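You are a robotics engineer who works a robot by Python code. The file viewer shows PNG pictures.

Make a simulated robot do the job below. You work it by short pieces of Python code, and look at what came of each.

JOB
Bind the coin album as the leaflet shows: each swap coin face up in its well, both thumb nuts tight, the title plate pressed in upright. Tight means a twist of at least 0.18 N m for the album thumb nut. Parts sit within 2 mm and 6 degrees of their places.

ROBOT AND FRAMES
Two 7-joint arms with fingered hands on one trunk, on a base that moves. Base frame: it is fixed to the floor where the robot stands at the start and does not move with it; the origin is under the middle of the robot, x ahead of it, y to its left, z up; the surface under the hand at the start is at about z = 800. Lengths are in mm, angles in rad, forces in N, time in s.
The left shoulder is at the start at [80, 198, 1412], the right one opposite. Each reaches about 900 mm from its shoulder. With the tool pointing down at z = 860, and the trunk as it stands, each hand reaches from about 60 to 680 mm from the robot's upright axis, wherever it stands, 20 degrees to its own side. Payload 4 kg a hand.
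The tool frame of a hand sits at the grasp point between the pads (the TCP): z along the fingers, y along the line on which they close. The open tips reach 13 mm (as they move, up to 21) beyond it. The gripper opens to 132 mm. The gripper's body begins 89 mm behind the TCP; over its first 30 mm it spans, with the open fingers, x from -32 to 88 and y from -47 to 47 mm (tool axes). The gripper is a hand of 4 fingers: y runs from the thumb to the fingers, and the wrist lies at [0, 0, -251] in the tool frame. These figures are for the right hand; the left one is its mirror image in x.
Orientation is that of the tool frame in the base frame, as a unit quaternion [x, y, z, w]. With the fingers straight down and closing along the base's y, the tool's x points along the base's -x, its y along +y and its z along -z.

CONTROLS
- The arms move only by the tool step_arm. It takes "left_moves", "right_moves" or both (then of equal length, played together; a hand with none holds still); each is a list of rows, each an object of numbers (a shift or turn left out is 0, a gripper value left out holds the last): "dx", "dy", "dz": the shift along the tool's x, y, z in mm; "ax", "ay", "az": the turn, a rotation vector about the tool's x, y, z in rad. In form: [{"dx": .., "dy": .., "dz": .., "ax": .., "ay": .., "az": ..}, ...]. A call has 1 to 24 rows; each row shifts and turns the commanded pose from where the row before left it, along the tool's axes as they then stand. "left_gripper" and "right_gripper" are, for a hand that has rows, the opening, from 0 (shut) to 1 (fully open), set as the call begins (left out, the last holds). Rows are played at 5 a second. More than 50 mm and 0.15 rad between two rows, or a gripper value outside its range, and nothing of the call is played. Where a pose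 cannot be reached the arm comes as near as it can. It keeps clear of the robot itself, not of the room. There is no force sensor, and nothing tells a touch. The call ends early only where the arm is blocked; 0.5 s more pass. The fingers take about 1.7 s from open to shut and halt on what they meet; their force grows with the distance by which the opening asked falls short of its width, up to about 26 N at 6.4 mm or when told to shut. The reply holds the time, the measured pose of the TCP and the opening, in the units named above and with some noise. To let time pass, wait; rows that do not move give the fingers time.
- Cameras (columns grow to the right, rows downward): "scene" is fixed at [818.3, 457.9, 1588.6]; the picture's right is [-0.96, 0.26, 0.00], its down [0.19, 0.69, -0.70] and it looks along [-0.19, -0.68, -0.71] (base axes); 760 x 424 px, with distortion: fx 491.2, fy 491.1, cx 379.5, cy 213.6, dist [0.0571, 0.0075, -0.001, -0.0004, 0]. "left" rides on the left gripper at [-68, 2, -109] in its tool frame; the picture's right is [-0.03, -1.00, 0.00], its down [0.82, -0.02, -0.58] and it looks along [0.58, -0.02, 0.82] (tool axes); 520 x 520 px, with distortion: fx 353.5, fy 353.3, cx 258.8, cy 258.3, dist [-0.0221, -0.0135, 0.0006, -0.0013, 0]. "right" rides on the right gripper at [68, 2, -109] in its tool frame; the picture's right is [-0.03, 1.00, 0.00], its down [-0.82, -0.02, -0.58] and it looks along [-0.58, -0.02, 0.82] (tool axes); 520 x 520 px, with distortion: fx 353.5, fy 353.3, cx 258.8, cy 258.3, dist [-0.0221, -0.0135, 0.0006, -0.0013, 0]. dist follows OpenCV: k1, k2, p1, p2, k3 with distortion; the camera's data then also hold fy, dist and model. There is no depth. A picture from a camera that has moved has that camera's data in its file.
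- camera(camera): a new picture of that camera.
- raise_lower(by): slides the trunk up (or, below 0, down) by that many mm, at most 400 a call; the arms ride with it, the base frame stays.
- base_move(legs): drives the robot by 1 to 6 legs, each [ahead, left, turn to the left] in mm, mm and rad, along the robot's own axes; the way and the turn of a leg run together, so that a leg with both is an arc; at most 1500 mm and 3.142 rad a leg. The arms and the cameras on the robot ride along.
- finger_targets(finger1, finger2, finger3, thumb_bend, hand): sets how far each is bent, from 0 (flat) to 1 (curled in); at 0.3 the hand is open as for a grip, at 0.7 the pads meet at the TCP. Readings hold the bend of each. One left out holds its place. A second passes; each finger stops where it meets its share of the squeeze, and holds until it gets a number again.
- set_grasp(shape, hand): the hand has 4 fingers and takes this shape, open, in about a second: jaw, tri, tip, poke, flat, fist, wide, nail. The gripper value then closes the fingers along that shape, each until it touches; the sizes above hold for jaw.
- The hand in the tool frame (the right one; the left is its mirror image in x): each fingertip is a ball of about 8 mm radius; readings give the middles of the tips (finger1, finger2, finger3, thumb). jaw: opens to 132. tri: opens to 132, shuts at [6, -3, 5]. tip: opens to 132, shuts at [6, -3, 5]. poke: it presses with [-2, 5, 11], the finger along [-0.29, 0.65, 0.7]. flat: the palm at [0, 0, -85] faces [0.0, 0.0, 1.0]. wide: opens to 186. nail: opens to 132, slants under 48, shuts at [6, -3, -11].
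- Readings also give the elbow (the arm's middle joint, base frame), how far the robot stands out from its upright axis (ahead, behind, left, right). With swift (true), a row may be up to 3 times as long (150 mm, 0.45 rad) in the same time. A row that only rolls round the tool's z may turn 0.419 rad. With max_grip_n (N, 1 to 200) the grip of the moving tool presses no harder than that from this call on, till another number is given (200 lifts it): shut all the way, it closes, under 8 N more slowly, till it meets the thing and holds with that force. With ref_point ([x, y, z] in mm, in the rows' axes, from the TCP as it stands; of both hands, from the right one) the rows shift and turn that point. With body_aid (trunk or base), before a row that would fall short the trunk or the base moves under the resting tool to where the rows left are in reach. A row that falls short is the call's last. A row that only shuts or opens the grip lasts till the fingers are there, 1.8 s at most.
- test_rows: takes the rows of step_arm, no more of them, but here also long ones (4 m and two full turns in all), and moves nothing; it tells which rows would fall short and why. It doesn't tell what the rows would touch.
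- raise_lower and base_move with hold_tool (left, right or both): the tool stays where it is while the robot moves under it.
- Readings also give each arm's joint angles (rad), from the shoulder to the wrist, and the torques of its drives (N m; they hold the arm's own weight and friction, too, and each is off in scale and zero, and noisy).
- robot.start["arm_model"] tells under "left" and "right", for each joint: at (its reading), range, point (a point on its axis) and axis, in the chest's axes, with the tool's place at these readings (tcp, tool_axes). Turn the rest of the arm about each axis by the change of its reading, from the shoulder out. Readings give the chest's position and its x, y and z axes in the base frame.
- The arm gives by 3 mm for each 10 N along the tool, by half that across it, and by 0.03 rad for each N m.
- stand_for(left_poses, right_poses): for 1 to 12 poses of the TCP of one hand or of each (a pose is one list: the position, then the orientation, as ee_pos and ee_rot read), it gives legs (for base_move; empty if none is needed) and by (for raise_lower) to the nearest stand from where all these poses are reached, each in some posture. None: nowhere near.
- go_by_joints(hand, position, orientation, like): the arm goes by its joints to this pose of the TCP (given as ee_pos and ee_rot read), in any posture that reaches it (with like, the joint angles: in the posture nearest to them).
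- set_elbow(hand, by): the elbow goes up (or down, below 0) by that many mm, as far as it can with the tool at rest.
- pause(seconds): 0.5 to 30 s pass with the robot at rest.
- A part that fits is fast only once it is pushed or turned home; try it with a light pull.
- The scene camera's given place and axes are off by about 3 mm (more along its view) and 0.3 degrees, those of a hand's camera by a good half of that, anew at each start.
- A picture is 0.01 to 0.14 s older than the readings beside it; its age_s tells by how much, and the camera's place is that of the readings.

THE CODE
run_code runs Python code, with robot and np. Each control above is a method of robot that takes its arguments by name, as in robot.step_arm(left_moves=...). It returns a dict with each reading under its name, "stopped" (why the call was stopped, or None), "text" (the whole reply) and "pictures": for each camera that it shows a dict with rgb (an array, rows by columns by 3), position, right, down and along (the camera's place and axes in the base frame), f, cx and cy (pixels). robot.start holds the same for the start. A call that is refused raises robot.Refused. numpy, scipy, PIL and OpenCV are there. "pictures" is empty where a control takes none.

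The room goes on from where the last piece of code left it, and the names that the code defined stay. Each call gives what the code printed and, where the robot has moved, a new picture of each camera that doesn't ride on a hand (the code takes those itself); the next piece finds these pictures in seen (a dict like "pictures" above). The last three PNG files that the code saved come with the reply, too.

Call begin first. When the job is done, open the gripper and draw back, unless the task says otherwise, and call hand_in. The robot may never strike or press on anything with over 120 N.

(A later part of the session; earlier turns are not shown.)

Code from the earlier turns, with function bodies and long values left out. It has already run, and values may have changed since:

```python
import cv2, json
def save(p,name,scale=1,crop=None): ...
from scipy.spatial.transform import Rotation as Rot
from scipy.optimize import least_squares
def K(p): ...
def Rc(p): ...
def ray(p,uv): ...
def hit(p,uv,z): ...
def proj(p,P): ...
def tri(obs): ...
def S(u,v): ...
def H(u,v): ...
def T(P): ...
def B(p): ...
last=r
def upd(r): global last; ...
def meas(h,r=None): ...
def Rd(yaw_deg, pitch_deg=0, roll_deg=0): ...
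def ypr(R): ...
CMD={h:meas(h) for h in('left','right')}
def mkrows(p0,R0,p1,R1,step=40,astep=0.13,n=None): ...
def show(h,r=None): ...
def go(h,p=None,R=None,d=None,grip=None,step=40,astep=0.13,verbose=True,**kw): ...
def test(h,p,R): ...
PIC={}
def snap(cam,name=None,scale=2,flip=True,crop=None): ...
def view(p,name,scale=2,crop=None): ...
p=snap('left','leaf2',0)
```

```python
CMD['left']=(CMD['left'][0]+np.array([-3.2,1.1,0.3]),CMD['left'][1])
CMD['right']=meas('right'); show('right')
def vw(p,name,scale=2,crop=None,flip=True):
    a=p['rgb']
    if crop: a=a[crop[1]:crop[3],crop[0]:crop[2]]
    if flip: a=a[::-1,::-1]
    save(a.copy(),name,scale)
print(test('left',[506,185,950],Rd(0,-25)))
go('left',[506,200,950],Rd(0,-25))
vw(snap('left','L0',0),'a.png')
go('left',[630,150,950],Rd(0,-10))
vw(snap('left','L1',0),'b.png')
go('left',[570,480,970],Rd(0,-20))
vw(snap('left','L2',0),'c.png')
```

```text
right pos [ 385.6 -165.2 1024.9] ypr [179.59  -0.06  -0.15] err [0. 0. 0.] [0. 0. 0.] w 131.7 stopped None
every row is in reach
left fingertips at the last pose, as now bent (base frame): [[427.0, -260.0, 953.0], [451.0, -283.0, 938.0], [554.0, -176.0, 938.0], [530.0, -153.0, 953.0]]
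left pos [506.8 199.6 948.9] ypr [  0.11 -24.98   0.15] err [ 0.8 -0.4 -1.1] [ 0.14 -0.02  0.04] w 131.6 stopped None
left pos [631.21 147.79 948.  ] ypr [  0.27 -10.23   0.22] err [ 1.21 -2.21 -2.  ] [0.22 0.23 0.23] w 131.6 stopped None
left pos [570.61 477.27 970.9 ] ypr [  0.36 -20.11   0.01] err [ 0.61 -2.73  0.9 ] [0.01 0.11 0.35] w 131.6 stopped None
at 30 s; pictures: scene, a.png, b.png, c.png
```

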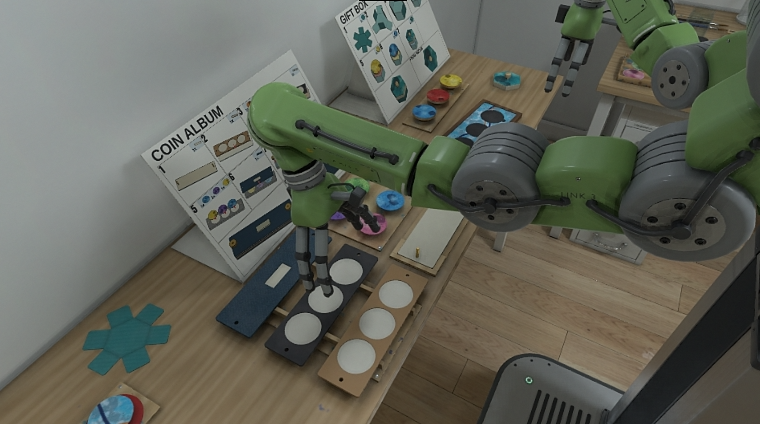

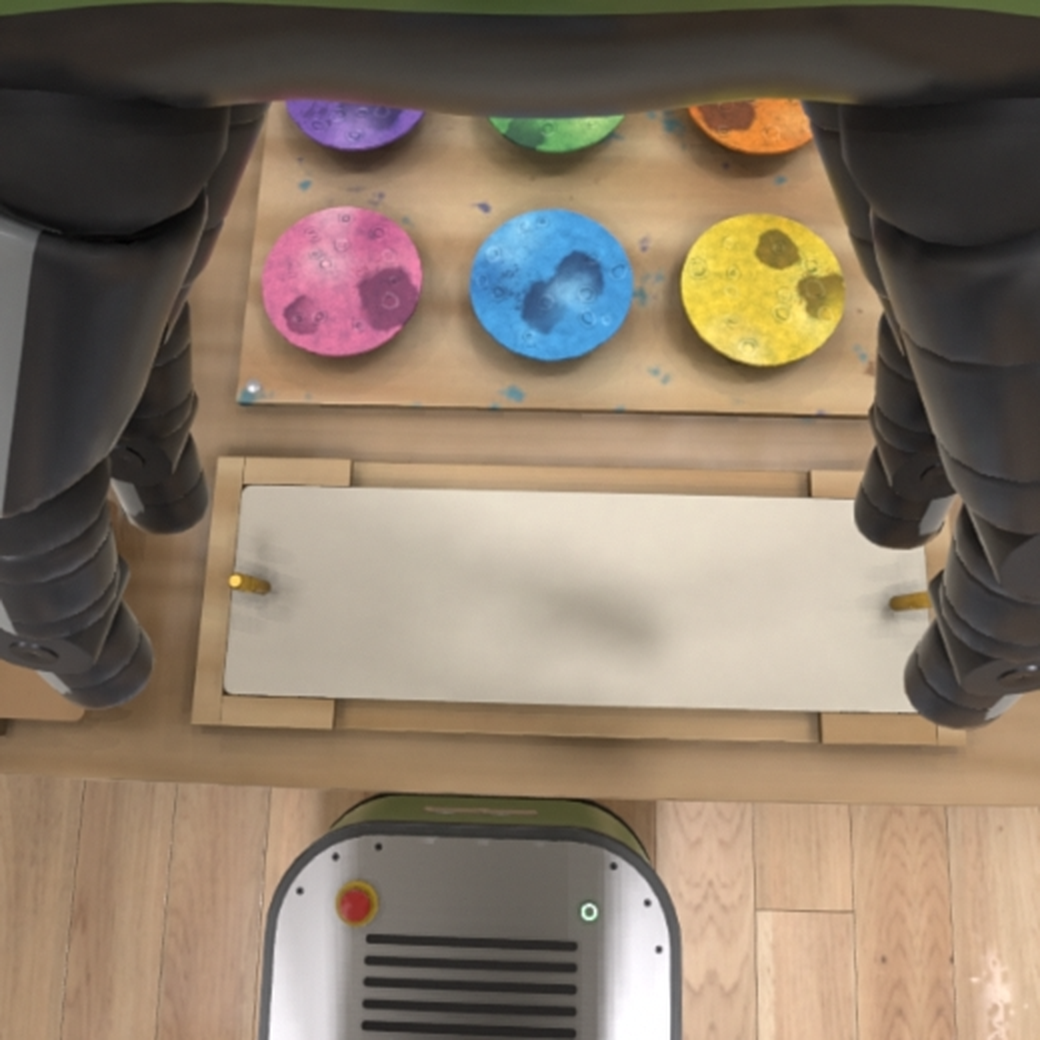

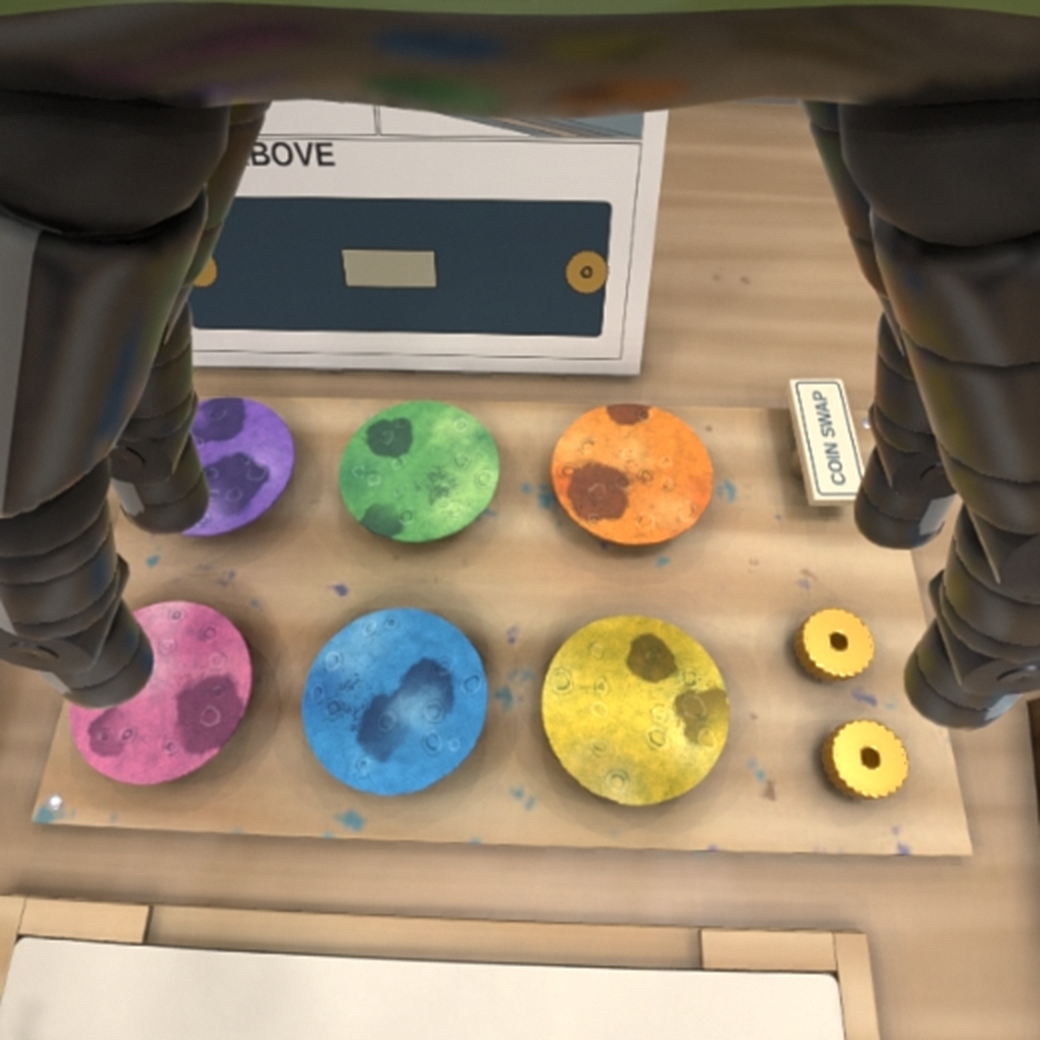

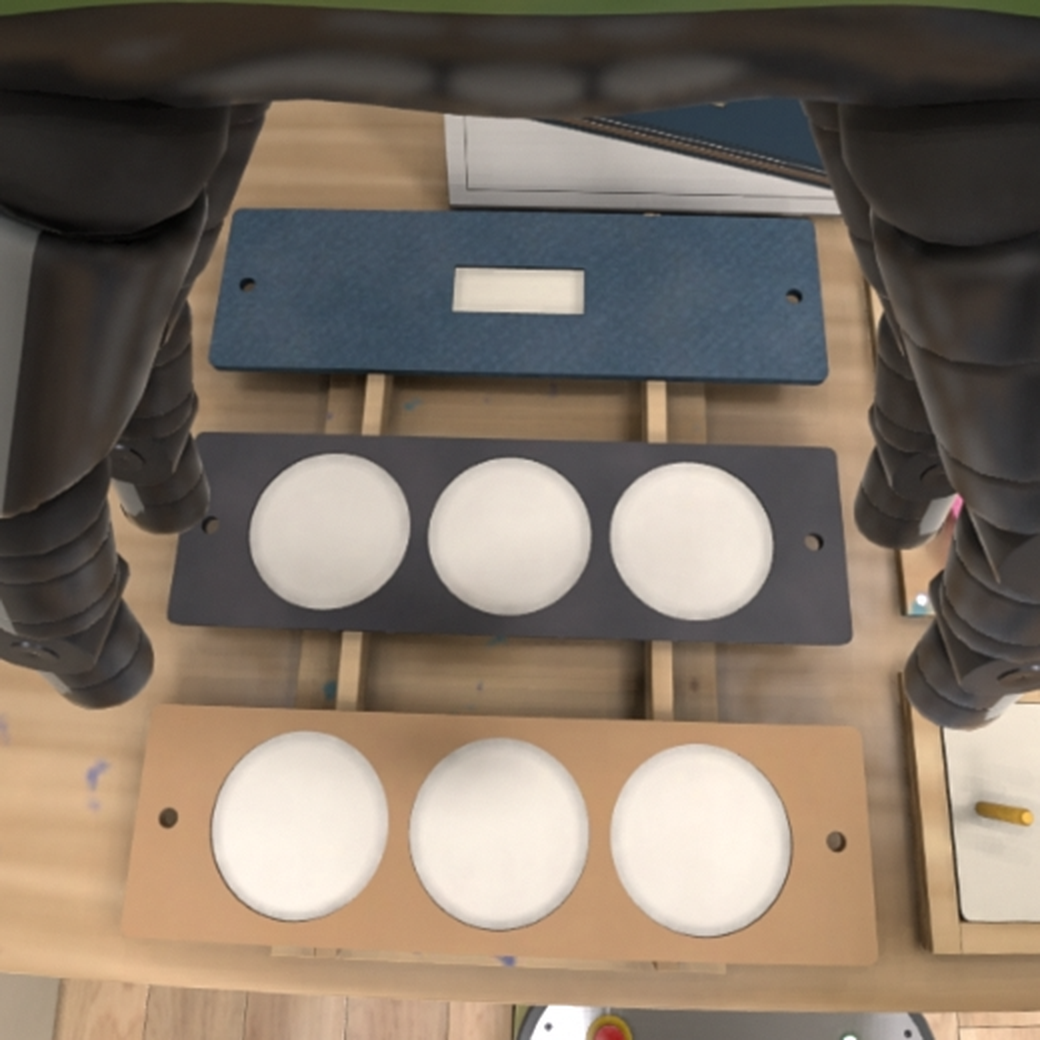

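```python
def settle(t=1.0): return upd(robot.pause(seconds=t))
def look(h,p,R,name,step=45):
    t=test(h,p,R)
    if 'every row' not in t:
        print(name,'SKIP',t[:200]); return None
    go(h,p,R,verbose=False,step=step); settle(1.0); show(h)
    return snap(h,name,0)
views=[([570,480,970],Rd(0,-20)),([620,560,920],Rd(0,-10)),([620,400,920],Rd(0,-10)),([520,400,920],Rd(0,-15)),([520,560,920],Rd(0,-15)),
([580,480,950],Rd(-60,0)),([600,400,950],Rd(-90,0)),([580,280,930],Rd(-90,0)),([560,200,930],Rd(-70,0)),([540,300,920],Rd(0,0)),([600,200,940],Rd(0,0)),([540,100,920],Rd(0,-10)),([660,150,920],Rd(0,-5)),
([600,200,940],Rd(60,0)),([560,300,940],Rd(90,0)),([600,450,950],Rd(80,0)),([560,330,1000],Rd(0,-10))]
for i,(p,R) in enumerate(views): look('left',p,R,'CL%d'%i)
def sheet(names,name,cols=4,scale=0.75,flip=True):
    ims=[PIC[n]['rgb'][::-1,::-1] if flip else PIC[n]['rgb'] for n in names if n in PIC]
    while len(ims)%cols: ims.append(np.zeros_like(ims[0]))
    a=np.vstack([np.hstack(ims[i:i+cols]) for i in range(0,len(ims),cols)])
    save(a,name,scale)
sheet(['CL%d'%i for i in range(17)],'a.png',5,0.7)
```

```text
left pos [570.75 477.13 971.1 ] ypr [  0.26 -20.     0.04] err [ 0.75 -2.87  1.1 ] [ 0.04 -0.    0.24] w 131.6 stopped None
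left pos [618.46 560.88 915.4 ] ypr [  0.05 -10.08   0.14] err [-1.54  0.88 -4.6 ] [0.14 0.08 0.03] w 131.6 stopped None
left pos [621.1 399.8 919.7] ypr [  0.05 -10.08   0.14] err [ 1.1 -0.2 -0.3] [0.14 0.08 0.03] w 131.6 stopped None
left pos [520.1 399.3 918.5] ypr [  0.2  -14.89   0.08] err [ 0.1 -0.7 -1.5] [ 0.08 -0.11  0.18] w 131.6 stopped None
left pos [519.28 559.35 919.3 ] ypr [  0.19 -14.75   0.02] err [-0.72 -0.65 -0.7 ] [ 0.02 -0.25  0.18] w 131.6 stopped None
left pos [580.76 479.43 949.8 ] ypr [-60.22   0.02  -0.16] err [ 0.76 -0.57 -0.2 ] [-0.1   0.13 -0.22] w 131.6 stopped None
left pos [599.79 398.55 948.8 ] ypr [-90.1   -0.04  -0.11] err [-0.21 -1.45 -1.2 ] [ 0.04  0.11 -0.1 ] w 131.6 stopped None
left pos [579.4  279.31 931.3 ] ypr [-90.1   -0.04  -0.11] err [-0.6  -0.69  1.3 ] [ 0.04  0.11 -0.1 ] w 131.6 stopped None
left pos [559.72 200.94 930.2 ] ypr [-69.82  -0.1    0.06] err [-0.28  0.94  0.2 ] [ 0.11 -0.03  0.18] w 131.6 stopped None
left pos [539.74 300.65 920.7 ] ypr [ 0.21 -0.11 -0.04] err [-0.26  0.65  0.7 ] [-0.04  0.11  0.21] w 131.6 stopped None
left pos [600.73 200.51 940.6 ] ypr [ 0.21 -0.11 -0.04] err [0.73 0.51 0.6 ] [-0.04  0.11  0.21] w 131.6 stopped None
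left pos [540.62  99.22 918.3 ] ypr [  0.17 -10.02   0.3 ] err [ 0.62 -0.78 -1.7 ] [0.3  0.02 0.12] w 131.6 stopped None
CL12 SKIP left hand would fall short: row 1 (row 1: the arm is stretched; short by 28.0 mm and 0.017 rad; the last pose is in reach with the trunk moved by -50.0 mm; with body_aid the robot looks for a place fr
left pos [601.7  199.22 938.9 ] ypr [60.1  0.   0. ] err [ 1.7  -0.78 -1.1 ] [0.  0.  0.1] w 131.6 stopped None
left pos [562.51 300.25 939.  ] ypr [89.8   0.11 -0.04] err [ 2.51  0.25 -1.  ] [ 0.11 -0.04 -0.2 ] w 131.6 stopped None
left pos [603.01 453.23 949.7 ] ypr [80.11 -0.04 -0.11] err [ 3.01  3.23 -0.3 ] [-0.05 -0.1   0.11] w 131.6 stopped None
left pos [ 560.55  330.2  1000.6 ] ypr [  0.41 -10.29   0.09] err [0.55 0.2  0.6 ] [0.08 0.29 0.39] w 131.6 stopped None
at 73 s; pictures: scene, a.png
```

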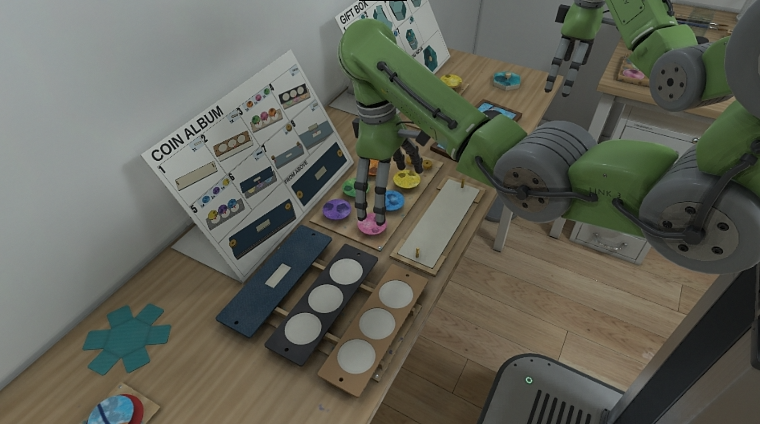

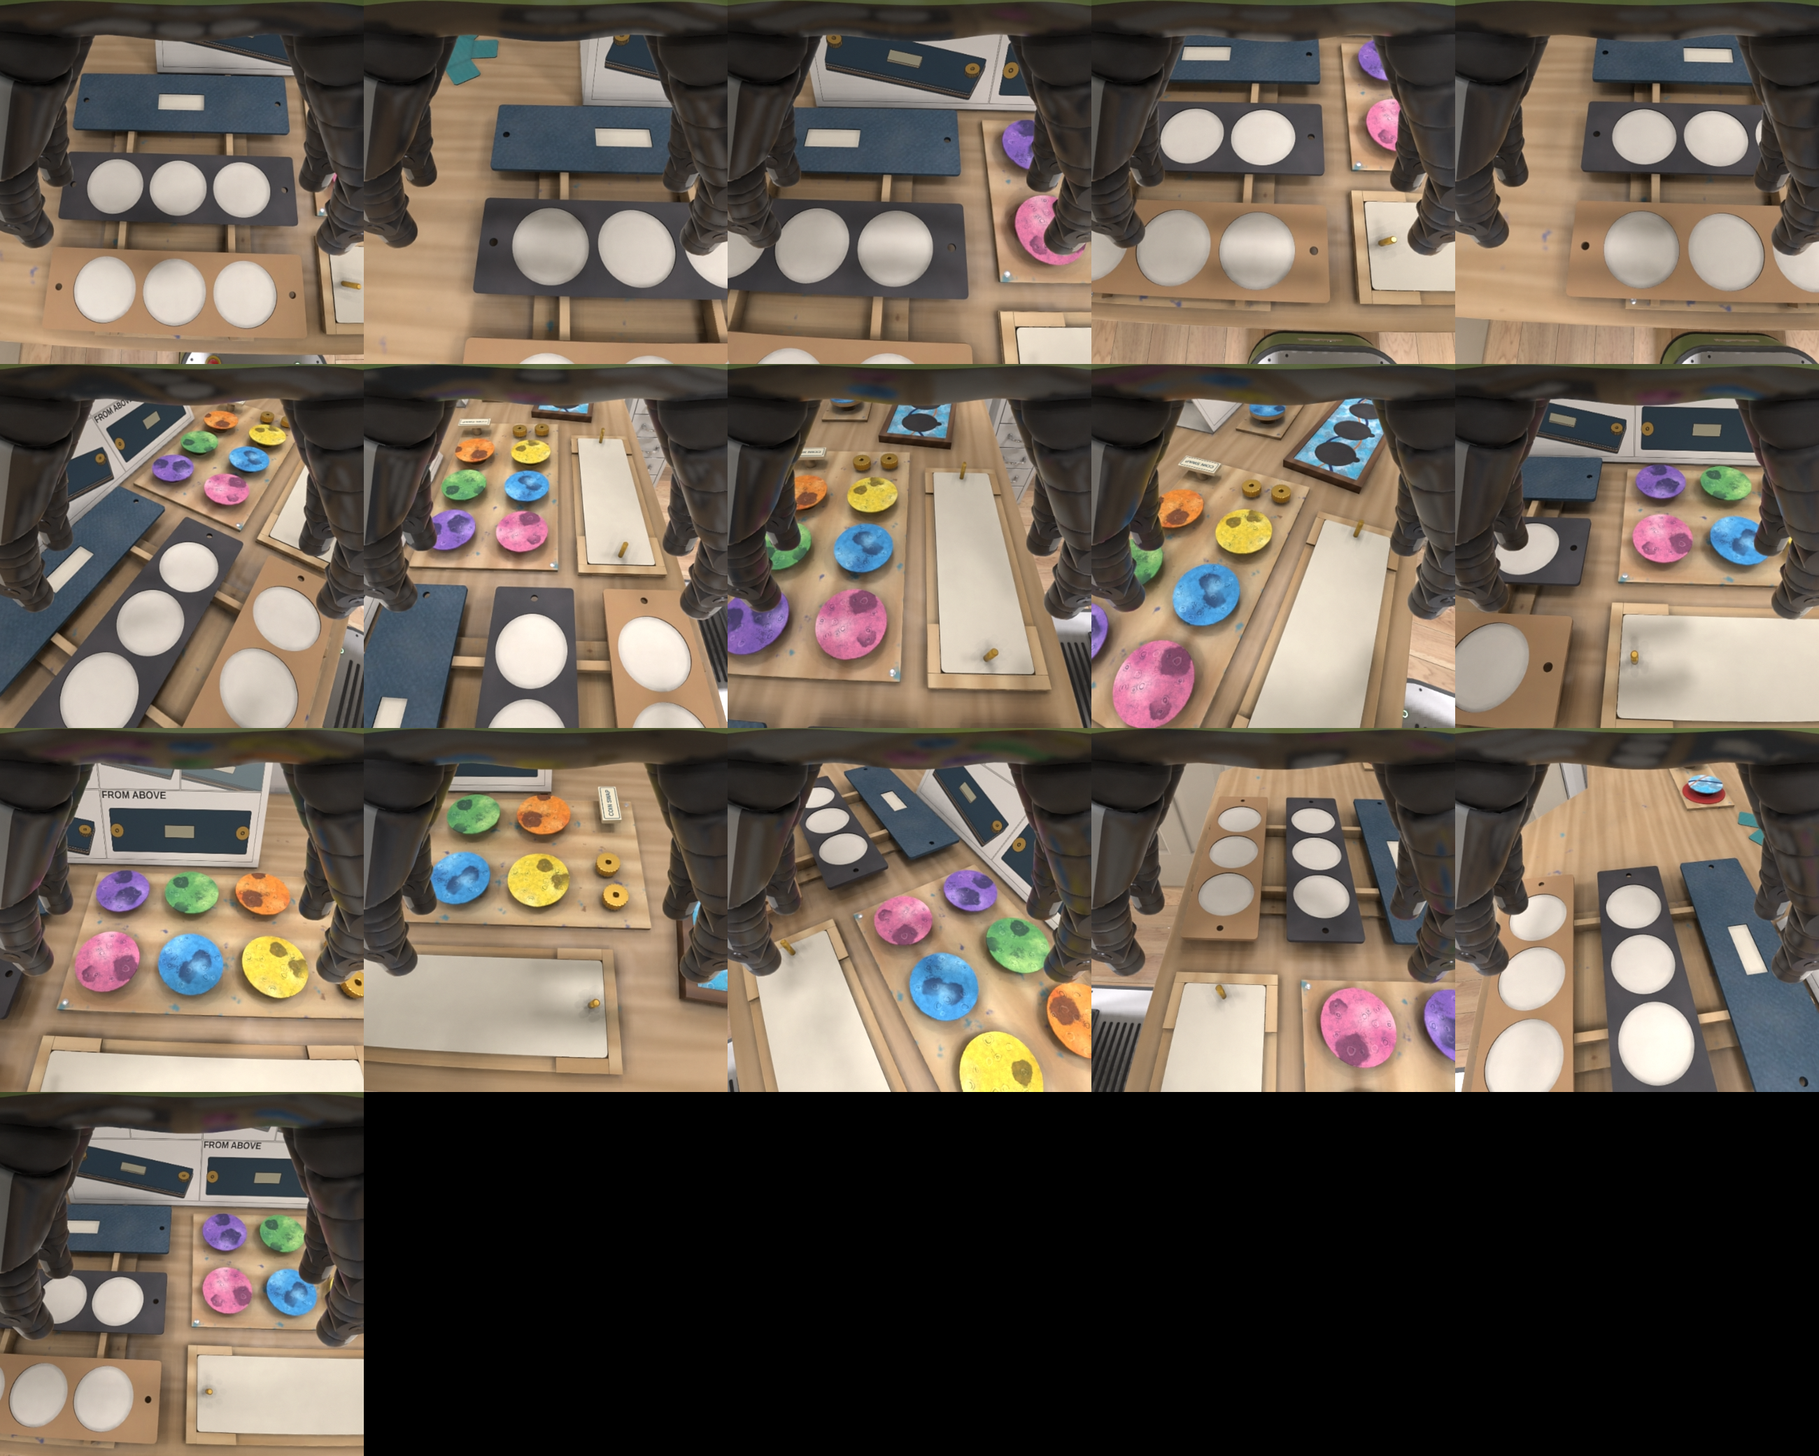

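```python
go('left',[480,620,1020],Rd(0,0))
r=upd(robot.base_move(legs=[[55,0,0]])); print(r['stopped'])
r=upd(robot.raise_lower(by=-40)); print(r['stopped'])
settle(2.0)
print(T(np.r_[last['robot x, y, heading'][:2],0]),last['robot x, y, heading'],last['chest position'])
for h in CMD: CMD[h]=meas(h); show(h)
print(last['right_joint angles'],last['left_joint angles'])
for y in (90,135,225,270): print(y,test('right',[560,100,930],Rd(y))[:200])
```

```text
left pos [ 479.13  621.51 1019.1 ] ypr [0.21 0.   0.  ] err [-0.87  1.51 -0.9 ] [0.   0.   0.21] w 131.6 stopped None
None
None
[122.71 256.28   0.  ] [266.3, 99.1, -0.773] [268.5, 97.4, 1395.7]
left pos [535.5  621.45 982.1 ] ypr [0.06 0.   0.  ] err [0. 0. 0.] [0. 0. 0.] w 131.6 stopped None
right pos [ 439.5  -164.58  987.  ] ypr [179.59  -0.06  -0.15] err [0. 0. 0.] [0. 0. 0.] w 131.7 stopped None
[0.754, -0.553, 1.152, 1.438, 1.932, 2.77, -0.393] [0.473, -0.52, 1.391, 1.03, 2.201, 2.442, 0.166]
90 every row is in reach
right fingertips at the last pose, as now bent (base frame): [[538.0, -355.0, 925.0], [513.0, -381.0, 925.0], [407.0, -278.0, 925.0], [432.0, -252.0, 925.0]]
135 every row is in reach
right fingertips at the last pose, as now bent (base frame): [[546.0, -297.0, 925.0], [547.0, -333.0, 925.0], [399.0, -336.0, 925.0], [398.0, -300.0, 925.0]]
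225 every row is in reach
right fingertips at the last pose, as now bent (base frame): [[453.0, -243.0, 925.0], [489.0, -242.0, 925.0], [492.0, -390.0, 925.0], [456.0, -391.0, 925.0]]
270 every row is in reach
right fingertips at the last pose, as now bent (base frame): [[407.0, -278.0, 925.0], [432.0, -252.0, 925.0], [538.0, -355.0, 925.0], [513.0, -381.0, 925.0]]
at 80 s; pictures: scene
```

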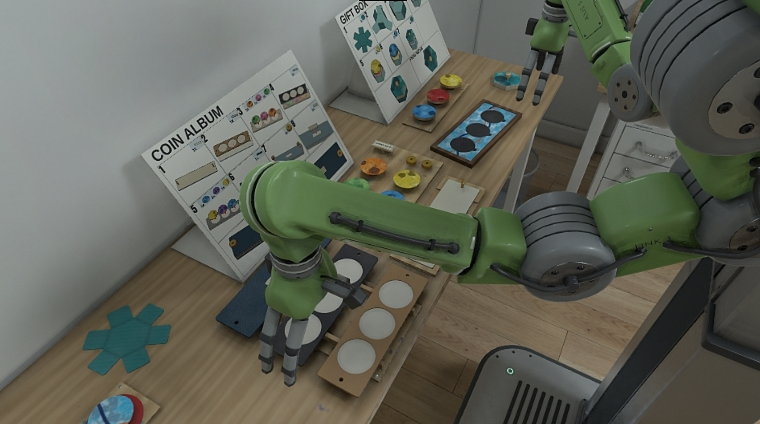

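```python
views=[([520,60,940],Rd(180,10)),([620,60,920],Rd(180,10)),([680,130,920],Rd(180,0)),([620,230,930],Rd(180,10)),([520,190,950],Rd(180,25)),([540,330,940],Rd(180,10)),
([580,300,940],Rd(250,0)),([580,150,930],Rd(270,0)),([540,50,920],Rd(270,0)),([660,30,920],Rd(250,0)),([600,100,930],Rd(200,0)),([600,100,930],Rd(130,0)),([580,80,920],Rd(90,0)),([580,220,940],Rd(90,0)),([560,130,980],Rd(150,10))]
for i,(p,R) in enumerate(views): look('right',p,R,'CR%d'%i)
sheet(['CR%d'%i for i in range(15)],'a.png',5,0.7)
print(last['right_joint angles'])
```

```text
right pos [520.44  60.82 941.1 ] ypr [179.88  10.36   0.11] err [0.44 0.82 1.1 ] [-0.11  0.36 -0.1 ] w 131.7 stopped None
right pos [621.54  63.37 920.5 ] ypr [179.88  10.36   0.11] err [1.54 3.37 0.5 ] [-0.11  0.36 -0.1 ] w 131.7 stopped None
right pos [680.54 133.7  920.2 ] ypr [179.95   0.21   0.09] err [0.54 3.7  0.2 ] [-0.09  0.21 -0.05] w 131.7 stopped None
right pos [620.64 231.14 929.2 ] ypr [179.98  10.32   0.21] err [ 0.64  1.14 -0.8 ] [-0.21  0.32  0.01] w 131.7 stopped None
right pos [520.69 193.56 951.4 ] ypr [179.81  25.08   0.22] err [0.69 3.56 1.4 ] [-0.2   0.08 -0.1 ] w 131.7 stopped None
right pos [538.97 333.41 939.4 ] ypr [-179.85   10.04   -0.04] err [-1.03  3.41 -0.6 ] [0.04 0.04 0.14] w 131.7 stopped None
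right pos [580.05 300.66 939.1 ] ypr [-110.12    0.45   -0.1 ] err [ 0.05  0.66 -0.9 ] [-0.38  0.25 -0.12] w 131.7 stopped None
right pos [579.11 153.08 929.7 ] ypr [-89.95   0.21  -0.09] err [-0.89  3.08 -0.3 ] [-0.21  0.09  0.05] w 131.7 stopped None
right pos [539.98  49.8  919.9 ] ypr [-89.95   0.17  -0.2 ] err [-0.02 -0.2  -0.1 ] [-0.17  0.2   0.05] w 131.7 stopped None
right pos [660.37  31.08 921.5 ] ypr [-109.98    0.17   -0.27] err [0.37 1.08 1.5 ] [-0.07  0.32  0.02] w 131.7 stopped None
right pos [599.99 101.09 929.9 ] ypr [-160.01    0.2     0.16] err [-0.01  1.09 -0.1 ] [-0.22  0.13 -0.01] w 131.7 stopped None
right pos [600.42 101.08 931.4 ] ypr [130.11   0.07   0.41] err [0.42 1.08 1.4 ] [-0.21  0.36  0.11] w 131.7 stopped None
right pos [579.63  81.15 920.5 ] ypr [90.05  0.04  0.11] err [-0.37  1.15  0.5 ] [0.04 0.11 0.05] w 131.7 stopped None
right pos [580.65 221.3  939.9 ] ypr [90.05  0.04  0.11] err [ 0.65  1.3  -0.1 ] [0.04 0.11 0.05] w 131.7 stopped None
right pos [559.85 130.99 979.8 ] ypr [150.09  10.14  -0.12] err [-0.15  0.99 -0.2 ] [0.18 0.06 0.07] w 131.7 stopped None
[-0.126, -0.325, 1.155, 1.054, 2.091, 2.726, 1.087]
at 121 s; pictures: scene, a.png
```

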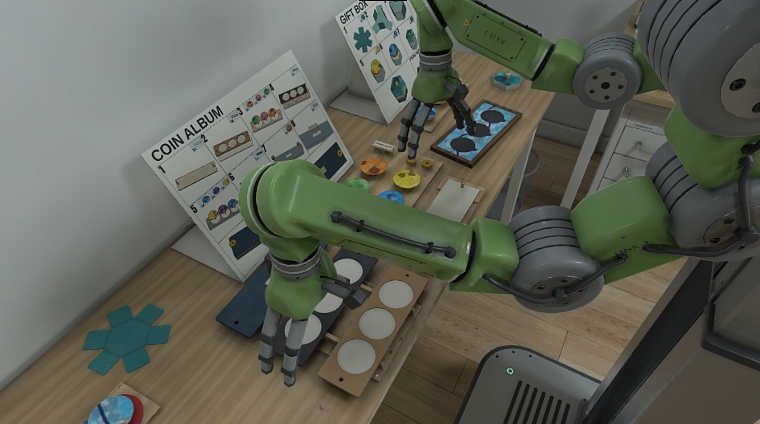

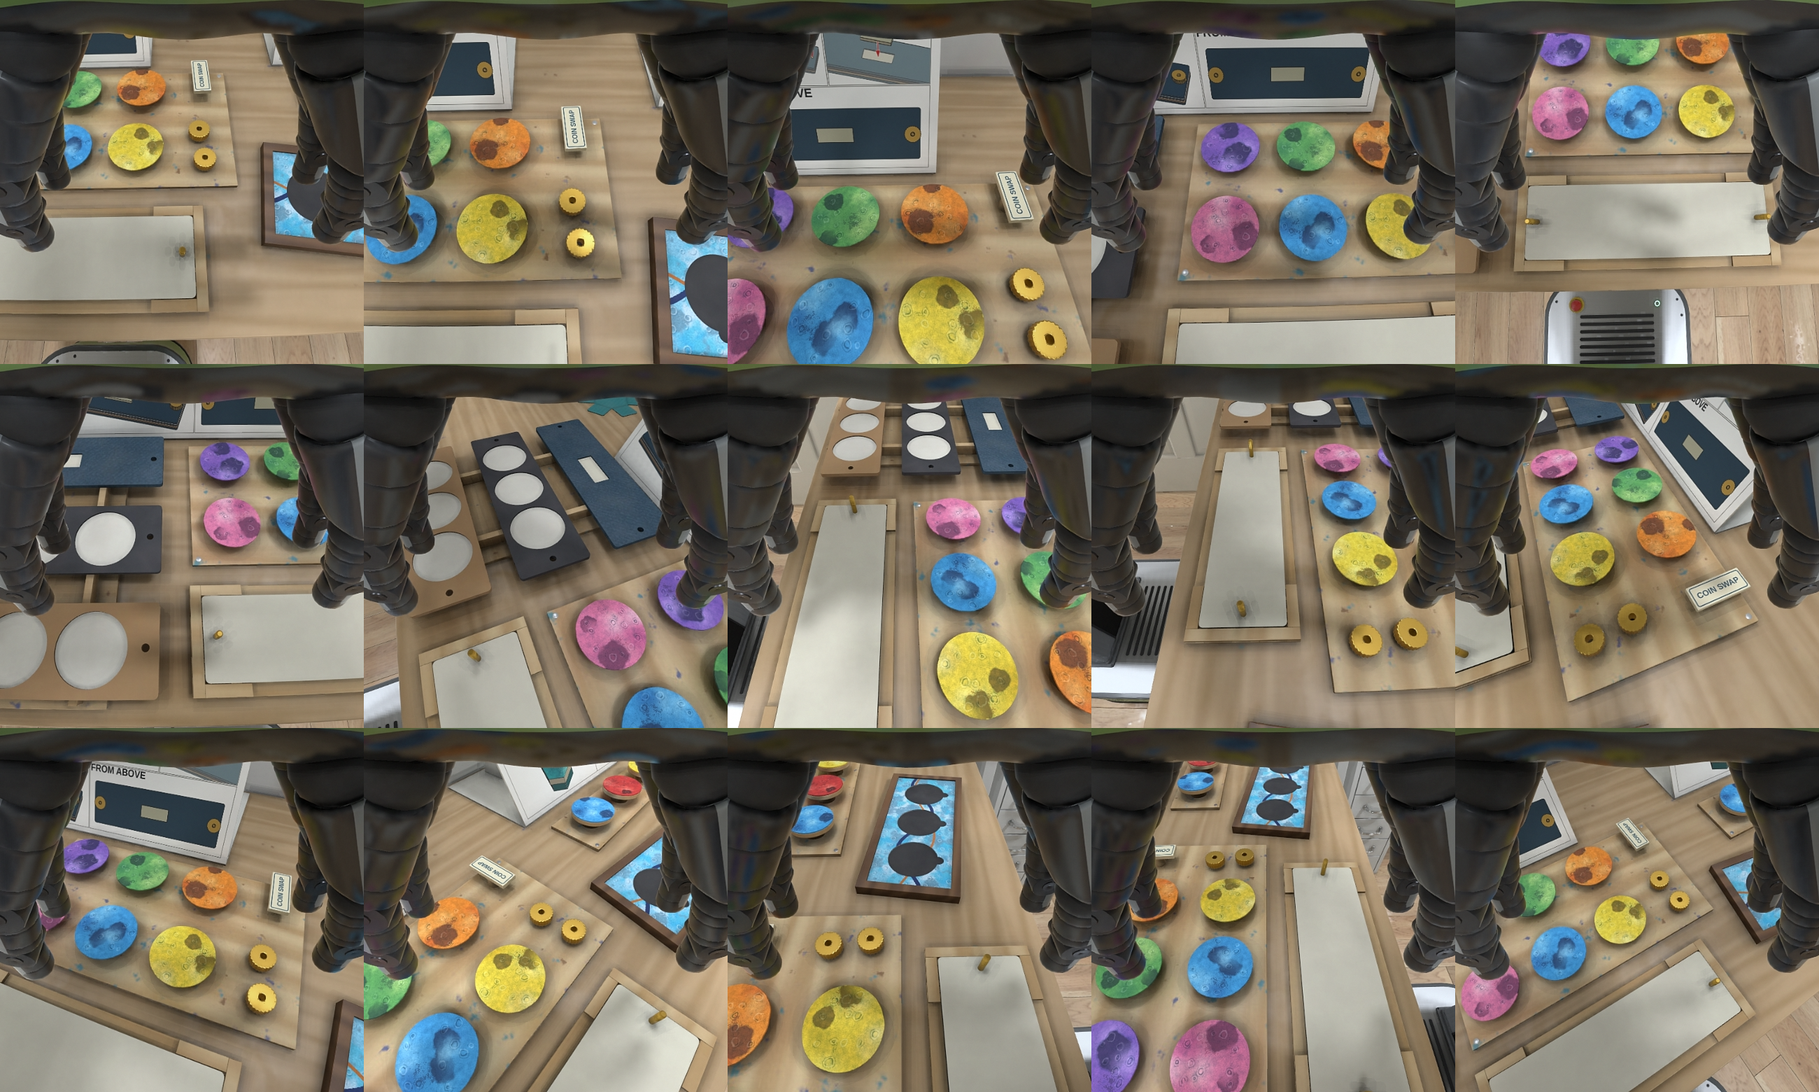

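```python
import pickle
pickle.dump(PIC,open('pics.pkl','wb'))
def openmask(cam):
    m=np.zeros((520,520),np.uint8)
    poly=np.array([(280,125),(795,125),(835,290),(860,350),(840,520),(860,565),(905,590),(890,690),(930,745),(1040,750),(1040,1040),(0,1040),(0,720),(130,730),(175,680),(160,560),(225,530),(215,320),(260,200)])/2.
    cv2.fillPoly(m,[poly.astype(np.int32)],255)
    m=m[::-1,::-1].copy()
    if cam=='right': m=m[:,::-1].copy()
    return m
MASK={c:openmask(c) for c in('left','right')}
def ortho(p,z,u0,u1,v0,v1,res=0.5,img=None,interp=cv2.INTER_CUBIC):
    # rows: u decreasing, cols: v decreasing (as seen by the robot)
    us=np.arange(u1,u0,-res);vs=np.arange(v1,v0,-res)
    VV,UU=np.meshgrid(vs,us)
    P=np.stack([UU,VV,np.full_like(UU,z)],-1).reshape(-1,3)
    Q=(P-p['position'])@Rc(p)
    x=Q[:,0]/Q[:,2];y=Q[:,1]/Q[:,2];r2=x*x+y*y;k1,k2,p1,p2,k3=p['dist']
    f=1+k1*r2+k2*r2*r2
    xd=x*f+2*p1*x*y+p2*(r2+2*x*x);yd=y*f+p1*(r2+2*y*y)+2*p2*x*y
    mx=xd*p['f']+p['cx'];my=yd*p['fy']+p['cy']
    bad=(Q[:,2]<10)|(r2>1.6);mx[bad]=-100;my[bad]=-100
    return cv2.remap(p['rgb'] if img is None else img,mx.reshape(UU.shape).astype(np.float32),my.reshape(UU.shape).astype(np.float32),interp)
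names=[n for n in PIC if n[:2] in('CL','CR')]
sift=cv2.SIFT_create(contrastThreshold=0.012,edgeThreshold=6)
EXT=(430,830,-160,680)
FE={}
for n in names:
    p=PIC[n]
    o=ortho(p,820,*EXT);m=ortho(p,820,*EXT,img=MASK[p['cam']],interp=cv2.INTER_NEAREST)
    m=cv2.erode(m,np.ones((13,13),np.uint8))
    g=cv2.cvtColor(o,cv2.COLOR_RGB2GRAY)
    kp=sift.detect(g,m)
    d={}
    for k in kp:
        if 2.5<k.size<22: k.angle=0; d[(round(k.pt[0],1),round(k.pt[1],1))]=k
    kp,des=sift.compute(g,list(d.values()))
    pt=np.array([k.pt for k in kp]);P=np.c_[EXT[1]-pt[:,1]*.5,EXT[3]-pt[:,0]*.5,np.full(len(pt),820.)]
    keep=np.linalg.norm(P-p['position'],axis=1)<380
    des=np.sqrt(des/des.sum(1,keepdims=True))
    FE[n]=(proj(p,P)[keep],des[keep],P[keep])
print({n:len(FE[n][0]) for n in names})
```

```text
{'CL0': 266, 'CL1': 131, 'CL2': 329, 'CL3': 220, 'CL4': 161, 'CL5': 284, 'CL6': 402, 'CL7': 537, 'CL8': 650, 'CL9': 462, 'CL10': 749, 'CL11': 638, 'CL13': 640, 'CL14': 268, 'CL15': 218, 'CL16': 427, 'CR0': 694, 'CR1': 513, 'CR2': 481, 'CR3': 587, 'CR4': 693, 'CR5': 488, 'CR6': 393, 'CR7': 579, 'CR8': 451, 'CR9': 790, 'CR10': 945, 'CR11': 675, 'CR12': 557, 'CR13': 624, 'CR14': 845}
at 121 s; pictures: none, as the robot has not moved
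```

```python
from scipy.sparse import lil_matrix
RAY={n:ray(PIC[n],FE[n][0]) for n in names}
par={}
def find(a):
    while par.setdefault(a,a)!=a:
        par[a]=par[par[a]];a=par[a]
    return a
nm=0
for i,a in enumerate(names):
    for b in names[i+1:]:
        D=np.sqrt(np.maximum(0,2-2*FE[a][1]@FE[b][1].T))
        G=np.linalg.norm(FE[a][2][:,None]-FE[b][2][None],axis=2)
        D[G>30]=1.4
        j=D.argmin(1);ds=np.sort(D,1)
        ok=(ds[:,0]<0.42)&(ds[:,0]<0.7*ds[:,1])&(D.argmin(0)[j]==np.arange(len(j)))
        oa,ob=PIC[a]['position'],PIC[b]['position']
        for k in np.where(ok)[0]:
            da,db=RAY[a][k],RAY[b][j[k]]
            t=np.linalg.lstsq(np.c_[da,-db],ob-oa,rcond=None)[0]
            A_,B_=oa+t[0]*da,ob+t[1]*db
            if np.linalg.norm(A_-B_)<5 and 785<A_[2]<865:
                par[find((a,k))]=find((b,j[k]));nm+=1
tr={}
for k in list(par): tr.setdefault(find(k),[]).append(k)
tracks=[t for t in tr.values() if len(t)>=4 and len({a for a,_ in t})==len(t)]
print(nm,len(tracks),np.mean([len(t) for t in tracks]))
from collections import Counter
print(Counter(a for t in tracks for a,_ in t))
# nominal camera-in-tool
for c in('left','right'):
    ts=[];rs=[]
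    for n in names:
        p=PIC[n]
        if p['cam']==c:
            tp,tR=p['tcp']; ts.append(tR.T@(p['position']-tp)); rs.append(Rot.from_matrix(tR.T@Rc(p)).as_rotvec())
    print(c,np.mean(ts,0),np.std(ts,0),np.degrees(np.mean(rs,0)),np.degrees(np.std(rs,0)))
```

```text
28730 957 7.5736677115987465
Counter({'CL10': 462, 'CR14': 433, 'CR10': 422, 'CR4': 389, 'CR9': 359, 'CL11': 357, 'CL13': 356, 'CL8': 331, 'CR3': 323, 'CR0': 316, 'CR7': 290, 'CR13': 289, 'CR11': 286, 'CL7': 275, 'CL9': 259, 'CL16': 250, 'CR1': 240, 'CR2': 235, 'CR5': 224, 'CL6': 209, 'CR8': 209, 'CR6': 136, 'CR12': 134, 'CL14': 121, 'CL5': 96, 'CL2': 78, 'CL3': 70, 'CL0': 38, 'CL15': 35, 'CL1': 14, 'CL4': 12})
left [ -69.26    2.43 -109.23] [0.93 1.38 0.84] [-27.37  28.03 -88.28] [0.07 0.08 0.1 ]
right [  68.47    1.24 -109.65] [0.95 0.87 0.68] [-27.33 -28.06  88.28] [0.08 0.07 0.06]
at 121 s; pictures: none, as the robot has not moved
```

```python
ci={n:i for i,n in enumerate(names)}
obs=np.array([(ci[a],ti,*FE[a][0][k]) for ti,t in enumerate(tracks) for a,k in t])
oc=obs[:,0].astype(int);op=obs[:,1].astype(int)
on=cv2.undistortPoints(obs[:,2:].reshape(-1,1,2).copy(),K(PIC['CL0']),PIC['CL0']['dist']).reshape(-1,2)
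P0=np.array([tri([(PIC[a],FE[a][0][k]) for a,k in t])[0] for t in tracks])
C0=np.array([PIC[n]['position'] for n in names]);R0=np.array([Rc(PIC[n]) for n in names])
isr=np.array([PIC[n]['cam']=='right' for n in names]).astype(int)
import scipy.sparse as sp, scipy.sparse.linalg as spl
def skew(v):
    M=np.zeros(v.shape[:-1]+(3,3));M[...,0,1]=-v[...,2];M[...,0,2]=v[...,1];M[...,1,0]=v[...,2];M[...,1,2]=-v[...,0];M[...,2,0]=-v[...,1];M[...,2,1]=v[...,0];return M
def BA(sp_=0.7,sr_=0.002,it=8,sig=0.3):
    nc=len(names);x=np.zeros((nc,6));P=P0.copy();he=np.zeros((2,6))
    for _ in range(it):
        R=R0@Rot.from_rotvec(x[:,3:]).as_matrix();C=C0+np.einsum('nij,nj->ni',R0,x[:,:3])
        Q=np.einsum('nji,nj->ni',R[oc],P[op]-C[oc])
        res=(Q[:,:2]/Q[:,2:]-on)*353.4
        e=np.linalg.norm(res,axis=1);w=np.sqrt(1/(1+(e/(2*sig))**2))/sig
        J=np.zeros((len(Q),2,3));J[:,0,0]=J[:,1,1]=1/Q[:,2];J[:,:,2]=-Q[:,:2]/Q[:,2:]**2;J*=353.4*w[:,None,None]
        JP=J@R[oc].transpose(0,2,1);JC=np.concatenate([-JP@R0[oc],J@skew(Q)],2)
        n=len(Q);rows=np.arange(2*n).reshape(n,2,1)
        N=nc*6+12+3*len(P)
        A=sp.coo_matrix((JC.ravel(),(np.broadcast_to(rows,JC.shape).ravel(),np.broadcast_to(oc[:,None,None]*6+np.arange(6),JC.shape).ravel())),shape=(2*n,N))+sp.coo_matrix((JP.ravel(),(np.broadcast_to(rows,JP.shape).ravel(),np.broadcast_to(nc*6+12+op[:,None,None]*3+np.arange(3),JP.shape).ravel())),shape=(2*n,N))
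        b=(res*w[:,None]).ravel()
        W=np.r_[[1/sp_]*3,[1/sr_]*3];Pm=sp.lil_matrix((nc*6+12,N));pb=np.zeros(nc*6+12)
        for i in range(nc):
            for k in range(6):
                Pm[i*6+k,i*6+k]=W[k];Pm[i*6+k,nc*6+isr[i]*6+k]=-W[k];pb[i*6+k]=W[k]*(x[i,k]-he[isr[i],k])
        for k in range(12):
            ww=1/2. if k%6<3 else 1/0.004
            Pm[nc*6+k,nc*6+k]=ww;pb[nc*6+k]=ww*he.ravel()[k]
        A=sp.vstack([A,Pm]).tocsr();b=np.r_[b,pb]
        d=spl.spsolve((A.T@A+1e-6*sp.eye(N)).tocsc(),-A.T@b)
        x+=d[:nc*6].reshape(-1,6);he+=d[nc*6:nc*6+12].reshape(2,6);P+=d[nc*6+12:].reshape(-1,3)
    return x,he,P,e,C,R
x,he,PW,e,CC,RR=BA()
print('median err',np.median(e),np.percentile(e,90))
print('he',he[:,:3],np.degrees(he[:,3:]))
for i,n in enumerate(names):
    d=x[i]-he[isr[i]]; tp,tR=PIC[n]['tcp']
    print(n,(oc==i).sum(),R0[i]@d[:3],np.degrees(R0[i]@d[3:]),'| cam in tool',tR.T@(CC[i]-tp))
```

```text
median err 0.16693795646413578 0.5427304686402045
he [[ 1.79  1.08  1.57]
 [ 0.38 -1.31 -0.07]] [[-0.03 -0.03 -0.1 ]
 [-0.14  0.11 -0.08]]
CL0 38 [ 0.5  -0.48  0.32] [-0.14  0.02  0.  ] | cam in tool [ -67.71   -0.69 -109.02]
CL1 14 [-0.56 -0.19 -0.28] [ 0.03  0.1  -0.06] | cam in tool [ -67.06    0.96 -109.32]
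CL2 78 [-0.03  0.12  0.2 ] [ 0.07 -0.01  0.07] | cam in tool [ -68.89    0.82 -108.57]
CL3 70 [ 0.4   0.58 -0.12] [-0.07  0.16 -0.01] | cam in tool [ -67.46    1.01 -108.92]
CL4 12 [-0.02 -0.46 -0.08] [ 0.01 -0.02 -0.14] | cam in tool [ -68.35    0.11 -108.41]
CL5 96 [ 0.53 -0.03  0.24] [ 0.01 -0.06  0.03] | cam in tool [ -67.61    1.13 -108.39]
CL6 209 [-0.08  0.28  0.03] [0.01 0.06 0.03] | cam in tool [ -67.98    1.18 -109.4 ]
CL7 275 [ 1.4   1.03 -0.13] [0.01 0.04 0.07] | cam in tool [ -67.17    0.58 -108.45]
CL8 331 [-0.14  1.05 -0.49] [ 0.04 -0.07  0.02] | cam in tool [ -66.46    0.84 -108.73]
CL9 259 [-0.01  0.63 -0.14] [ 0.06 -0.04  0.01] | cam in tool [ -67.52    2.32 -108.16]
CL10 462 [ 0.99 -0.45  0.56] [-0.07 -0.08 -0.03] | cam in tool [ -67.53    0.62 -107.67]
CL11 357 [0.69 0.57 0.3 ] [-0.01 -0.03  0.01] | cam in tool [ -66.75    0.13 -109.41]
CL13 356 [ 1.22 -0.12 -0.2 ] [0.03 0.   0.01] | cam in tool [ -66.87   -0.36 -109.03]
CL14 121 [ 1.24  0.57 -1.45] [ 0.02 -0.01  0.04] | cam in tool [ -67.34   -1.19 -108.2 ]
CL15 35 [0.49 0.13 0.79] [ 0.02 -0.03 -0.07] | cam in tool [ -68.28    0.5  -108.48]
CL16 250 [-0.79  0.74  0.25] [ 0.06 -0.04  0.06] | cam in tool [ -67.03    1.4  -106.74]
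CR0 316 [ 0.44 -0.21 -0.03] [-0.07  0.    0.02] | cam in tool [  68.76    2.2  -108.17]
CR1 240 [-0.18 -0.91 -0.09] [-0.06  0.01  0.01] | cam in tool [  69.97    2.21 -108.3 ]
CR2 235 [-0.15  0.57 -1.06] [ 0.04  0.01 -0.06] | cam in tool [  69.91    1.3  -108.87]
CR3 323 [-0.32 -0.25 -0.73] [ 0.02  0.07 -0.01] | cam in tool [  69.5     1.62 -108.48]
CR4 389 [-0.42 -0.49 -0.06] [-0.06 -0.02  0.06] | cam in tool [  69.36    1.69 -109.16]
CR5 224 [-0.6  -0.79  0.94] [-0.02  0.03  0.03] | cam in tool [  68.85    1.63 -109.41]
CR6 136 [-1.89 -0.48  1.34] [-0.03  0.    0.03] | cam in tool [  69.93    2.08 -110.  ]
CR7 290 [-0.32  0.23  0.64] [-0.01  0.06 -0.01] | cam in tool [  71.23    0.99 -109.08]
CR8 209 [-0.78 -0.    1.22] [ 0.05  0.02 -0.03] | cam in tool [  69.97    0.92 -109.51]
CR9 359 [0.14 0.66 0.01] [-0.01 -0.01  0.03] | cam in tool [  69.83    2.24 -108.59]
CR10 422 [-0.84 -0.09 -0.85] [ 0.01 -0.05  0.02] | cam in tool [  68.88    2.06 -108.91]
CR11 286 [ 0.15  0.57 -0.11] [ 0.03 -0.07 -0.06] | cam in tool [  69.49    1.02 -107.71]
CR12 134 [-0.51 -0.8  -0.13] [-0.08 -0.04  0.06] | cam in tool [  69.32    1.31 -109.01]
CR13 289 [-0.36 -1.49 -0.86] [ 0.08 -0.02  0.  ] | cam in tool [  69.74    1.9  -109.28]
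CR14 433 [-0.17 -0.5  -0.03] [-0.02 -0.06 -0.  ] | cam in tool [  69.02    1.66 -109.52]
at 121 s; pictures: none, as the robot has not moved
```

```python
from scipy.ndimage import map_coordinates, gaussian_filter1d
HE={'left':he[0].copy(),'right':he[1].copy()}
def setpose(p,C,R):
    p['position']=np.array(C);p['right']=R[:,0].copy();p['down']=R[:,1].copy();p['along']=R[:,2].copy()
for i,n in enumerate(names):
    PIC[n]['raw']=(C0[i],R0[i]); setpose(PIC[n],CC[i],RR[i]); PIC[n]['mask']=MASK[PIC[n]['cam']]
CT={}
for c in('left','right'):
    ns=[n for n in names if PIC[n]['cam']==c]
    CT[c]=(np.mean([PIC[n]['tcp'][1].T@(PIC[n]['position']-PIC[n]['tcp'][0]) for n in ns],0),Rot.from_matrix([PIC[n]['tcp'][1].T@Rc(PIC[n]) for n in ns]).mean().as_matrix())
    print(c,CT[c][0])
def edges(p,P,Nn,rng=3.0,thr=6,usemask=True):
    # P: 3D points of a contour, Nn: outward normals; returns found pixels, image normals, ok
    uv=proj(p,P);n=proj(p,P+0.2*Nn)-uv
    Tt=np.cross(Nn,[0,0,1.]);t=proj(p,P+0.2*Tt)-uv;t/=np.linalg.norm(t,axis=1,keepdims=True)
    nn=np.c_[t[:,1],-t[:,0]];nn*=np.sign((nn*n).sum(1))[:,None]
    s=np.arange(-rng-1,rng+1.01,0.125);q=uv[:,None]+s[None,:,None]*nn[:,None]
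    if 'f32' not in p: p['f32']=p['rgb'].astype(np.float32)
    pr=np.stack([map_coordinates(p['f32'][...,c],[q[...,1],q[...,0]],order=1,mode='nearest') for c in range(3)],-1)
    g=np.linalg.norm(gaussian_filter1d(pr,5,axis=1,order=1),axis=2)*8
    k=g[:,8:-8].argmax(1)+8;gm=g[np.arange(len(k)),k]
    ok=(k>8)&(k<len(s)-9)&(gm>thr)
    H_,W_=p['rgb'].shape[:2]
    ok&=(uv[:,0]>5)&(uv[:,0]<W_-6)&(uv[:,1]>5)&(uv[:,1]<H_-6)&((P-p['position'])@p['along']>20)
    ok&=np.linalg.norm(np.cross((P-p['position'])/np.linalg.norm(P-p['position'],axis=1,keepdims=True),p['along']),axis=1)<0.8
    if usemask and 'mask' in p:
        iu=np.clip(uv.round().astype(int),0,[W_-1,H_-1]);ok&=p['mask'][iu[:,1],iu[:,0]]>0
    return uv+s[k][:,None]*nn,nn,ok
def fitmodel(pics,model,x0,free,side=0,rngs=(5,2.5,1.5),thr=6,sel=None,ret=False,smin=-0.1):
    # model(x)->(P,N). side=+1: only edges whose outward normal faces away from the camera (true top edges)
    x=np.array(x0,float);free=list(free)
    for rng in rngs:
        E=[]
        P,Nn=model(x)
        for p in pics:
            q,nn,ok=edges(p,P,Nn,rng,thr)
            if side:
                d=P-p['position'];d/=np.linalg.norm(d,axis=1,keepdims=True)
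                ok&=side*(d*Nn).sum(1)>smin
            if sel is not None: ok&=sel(p,P,Nn)
            if ok.sum()>3: E.append((p,q[ok],nn[ok],ok))
        def f(y):
            xx=x.copy();xx[free]=y;P,_=model(xx)
            return np.concatenate([((proj(p,P[ok])-q)*nn).sum(1) for p,q,nn,ok in E])
        s=least_squares(f,x[free],loss='cauchy',f_scale=max(0.3,rng/6));x[free]=s.x
    info=(len(s.fun),round(float(np.median(np.abs(s.fun))),2))
    return (x,info,E) if ret else (x,info)
def circ(x,n=60):
    a=np.arange(n)*2*np.pi/n;N=np.c_[np.cos(a),np.sin(a),0*a]
    return x[:3]+x[3]*N,N
def near(P,d=300,ns=None): return [PIC[n] for n in (ns or names) if np.linalg.norm(PIC[n]['position']-np.array(P[:3]))<d]
coin0={'yellow':[528.29,-359.72],'orange':[591.71,-424.28],'green':[649.12,-363.76],'blue':[585.11,-301.41],'purple':[706.09,-305.58],'pink':[642.22,-242.87]}
COIN={}
for c,xy in coin0.items():
    x0=np.r_[T(xy+[826.]),31]
    COIN[c],info=fitmodel(near(x0),circ,x0,range(4),side=1,rngs=(8,4,2,1.5)); print(c,COIN[c],info)
o=np.vstack([ortho(PIC['CL0'],844,440,790,320,640,0.35)])
save(o,'a.png')
```

```text
left [ -67.5     0.59 -108.56]
right [  69.58    1.66 -108.93]
yellow [632.08 111.72 822.51  31.6 ] (639, 0.13)
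orange [723.07 109.41 822.67  31.54] (193, 0.12)
green [722.13 193.39 822.58  31.61] (158, 0.13)
blue [632.28 193.69 822.49  31.59] (536, 0.12)
purple [722.54 275.55 822.51  31.45] (148, 0.12)
pink [632.5  275.75 822.53  31.49] (497, 0.13)
at 121 s; pictures: a.png
```

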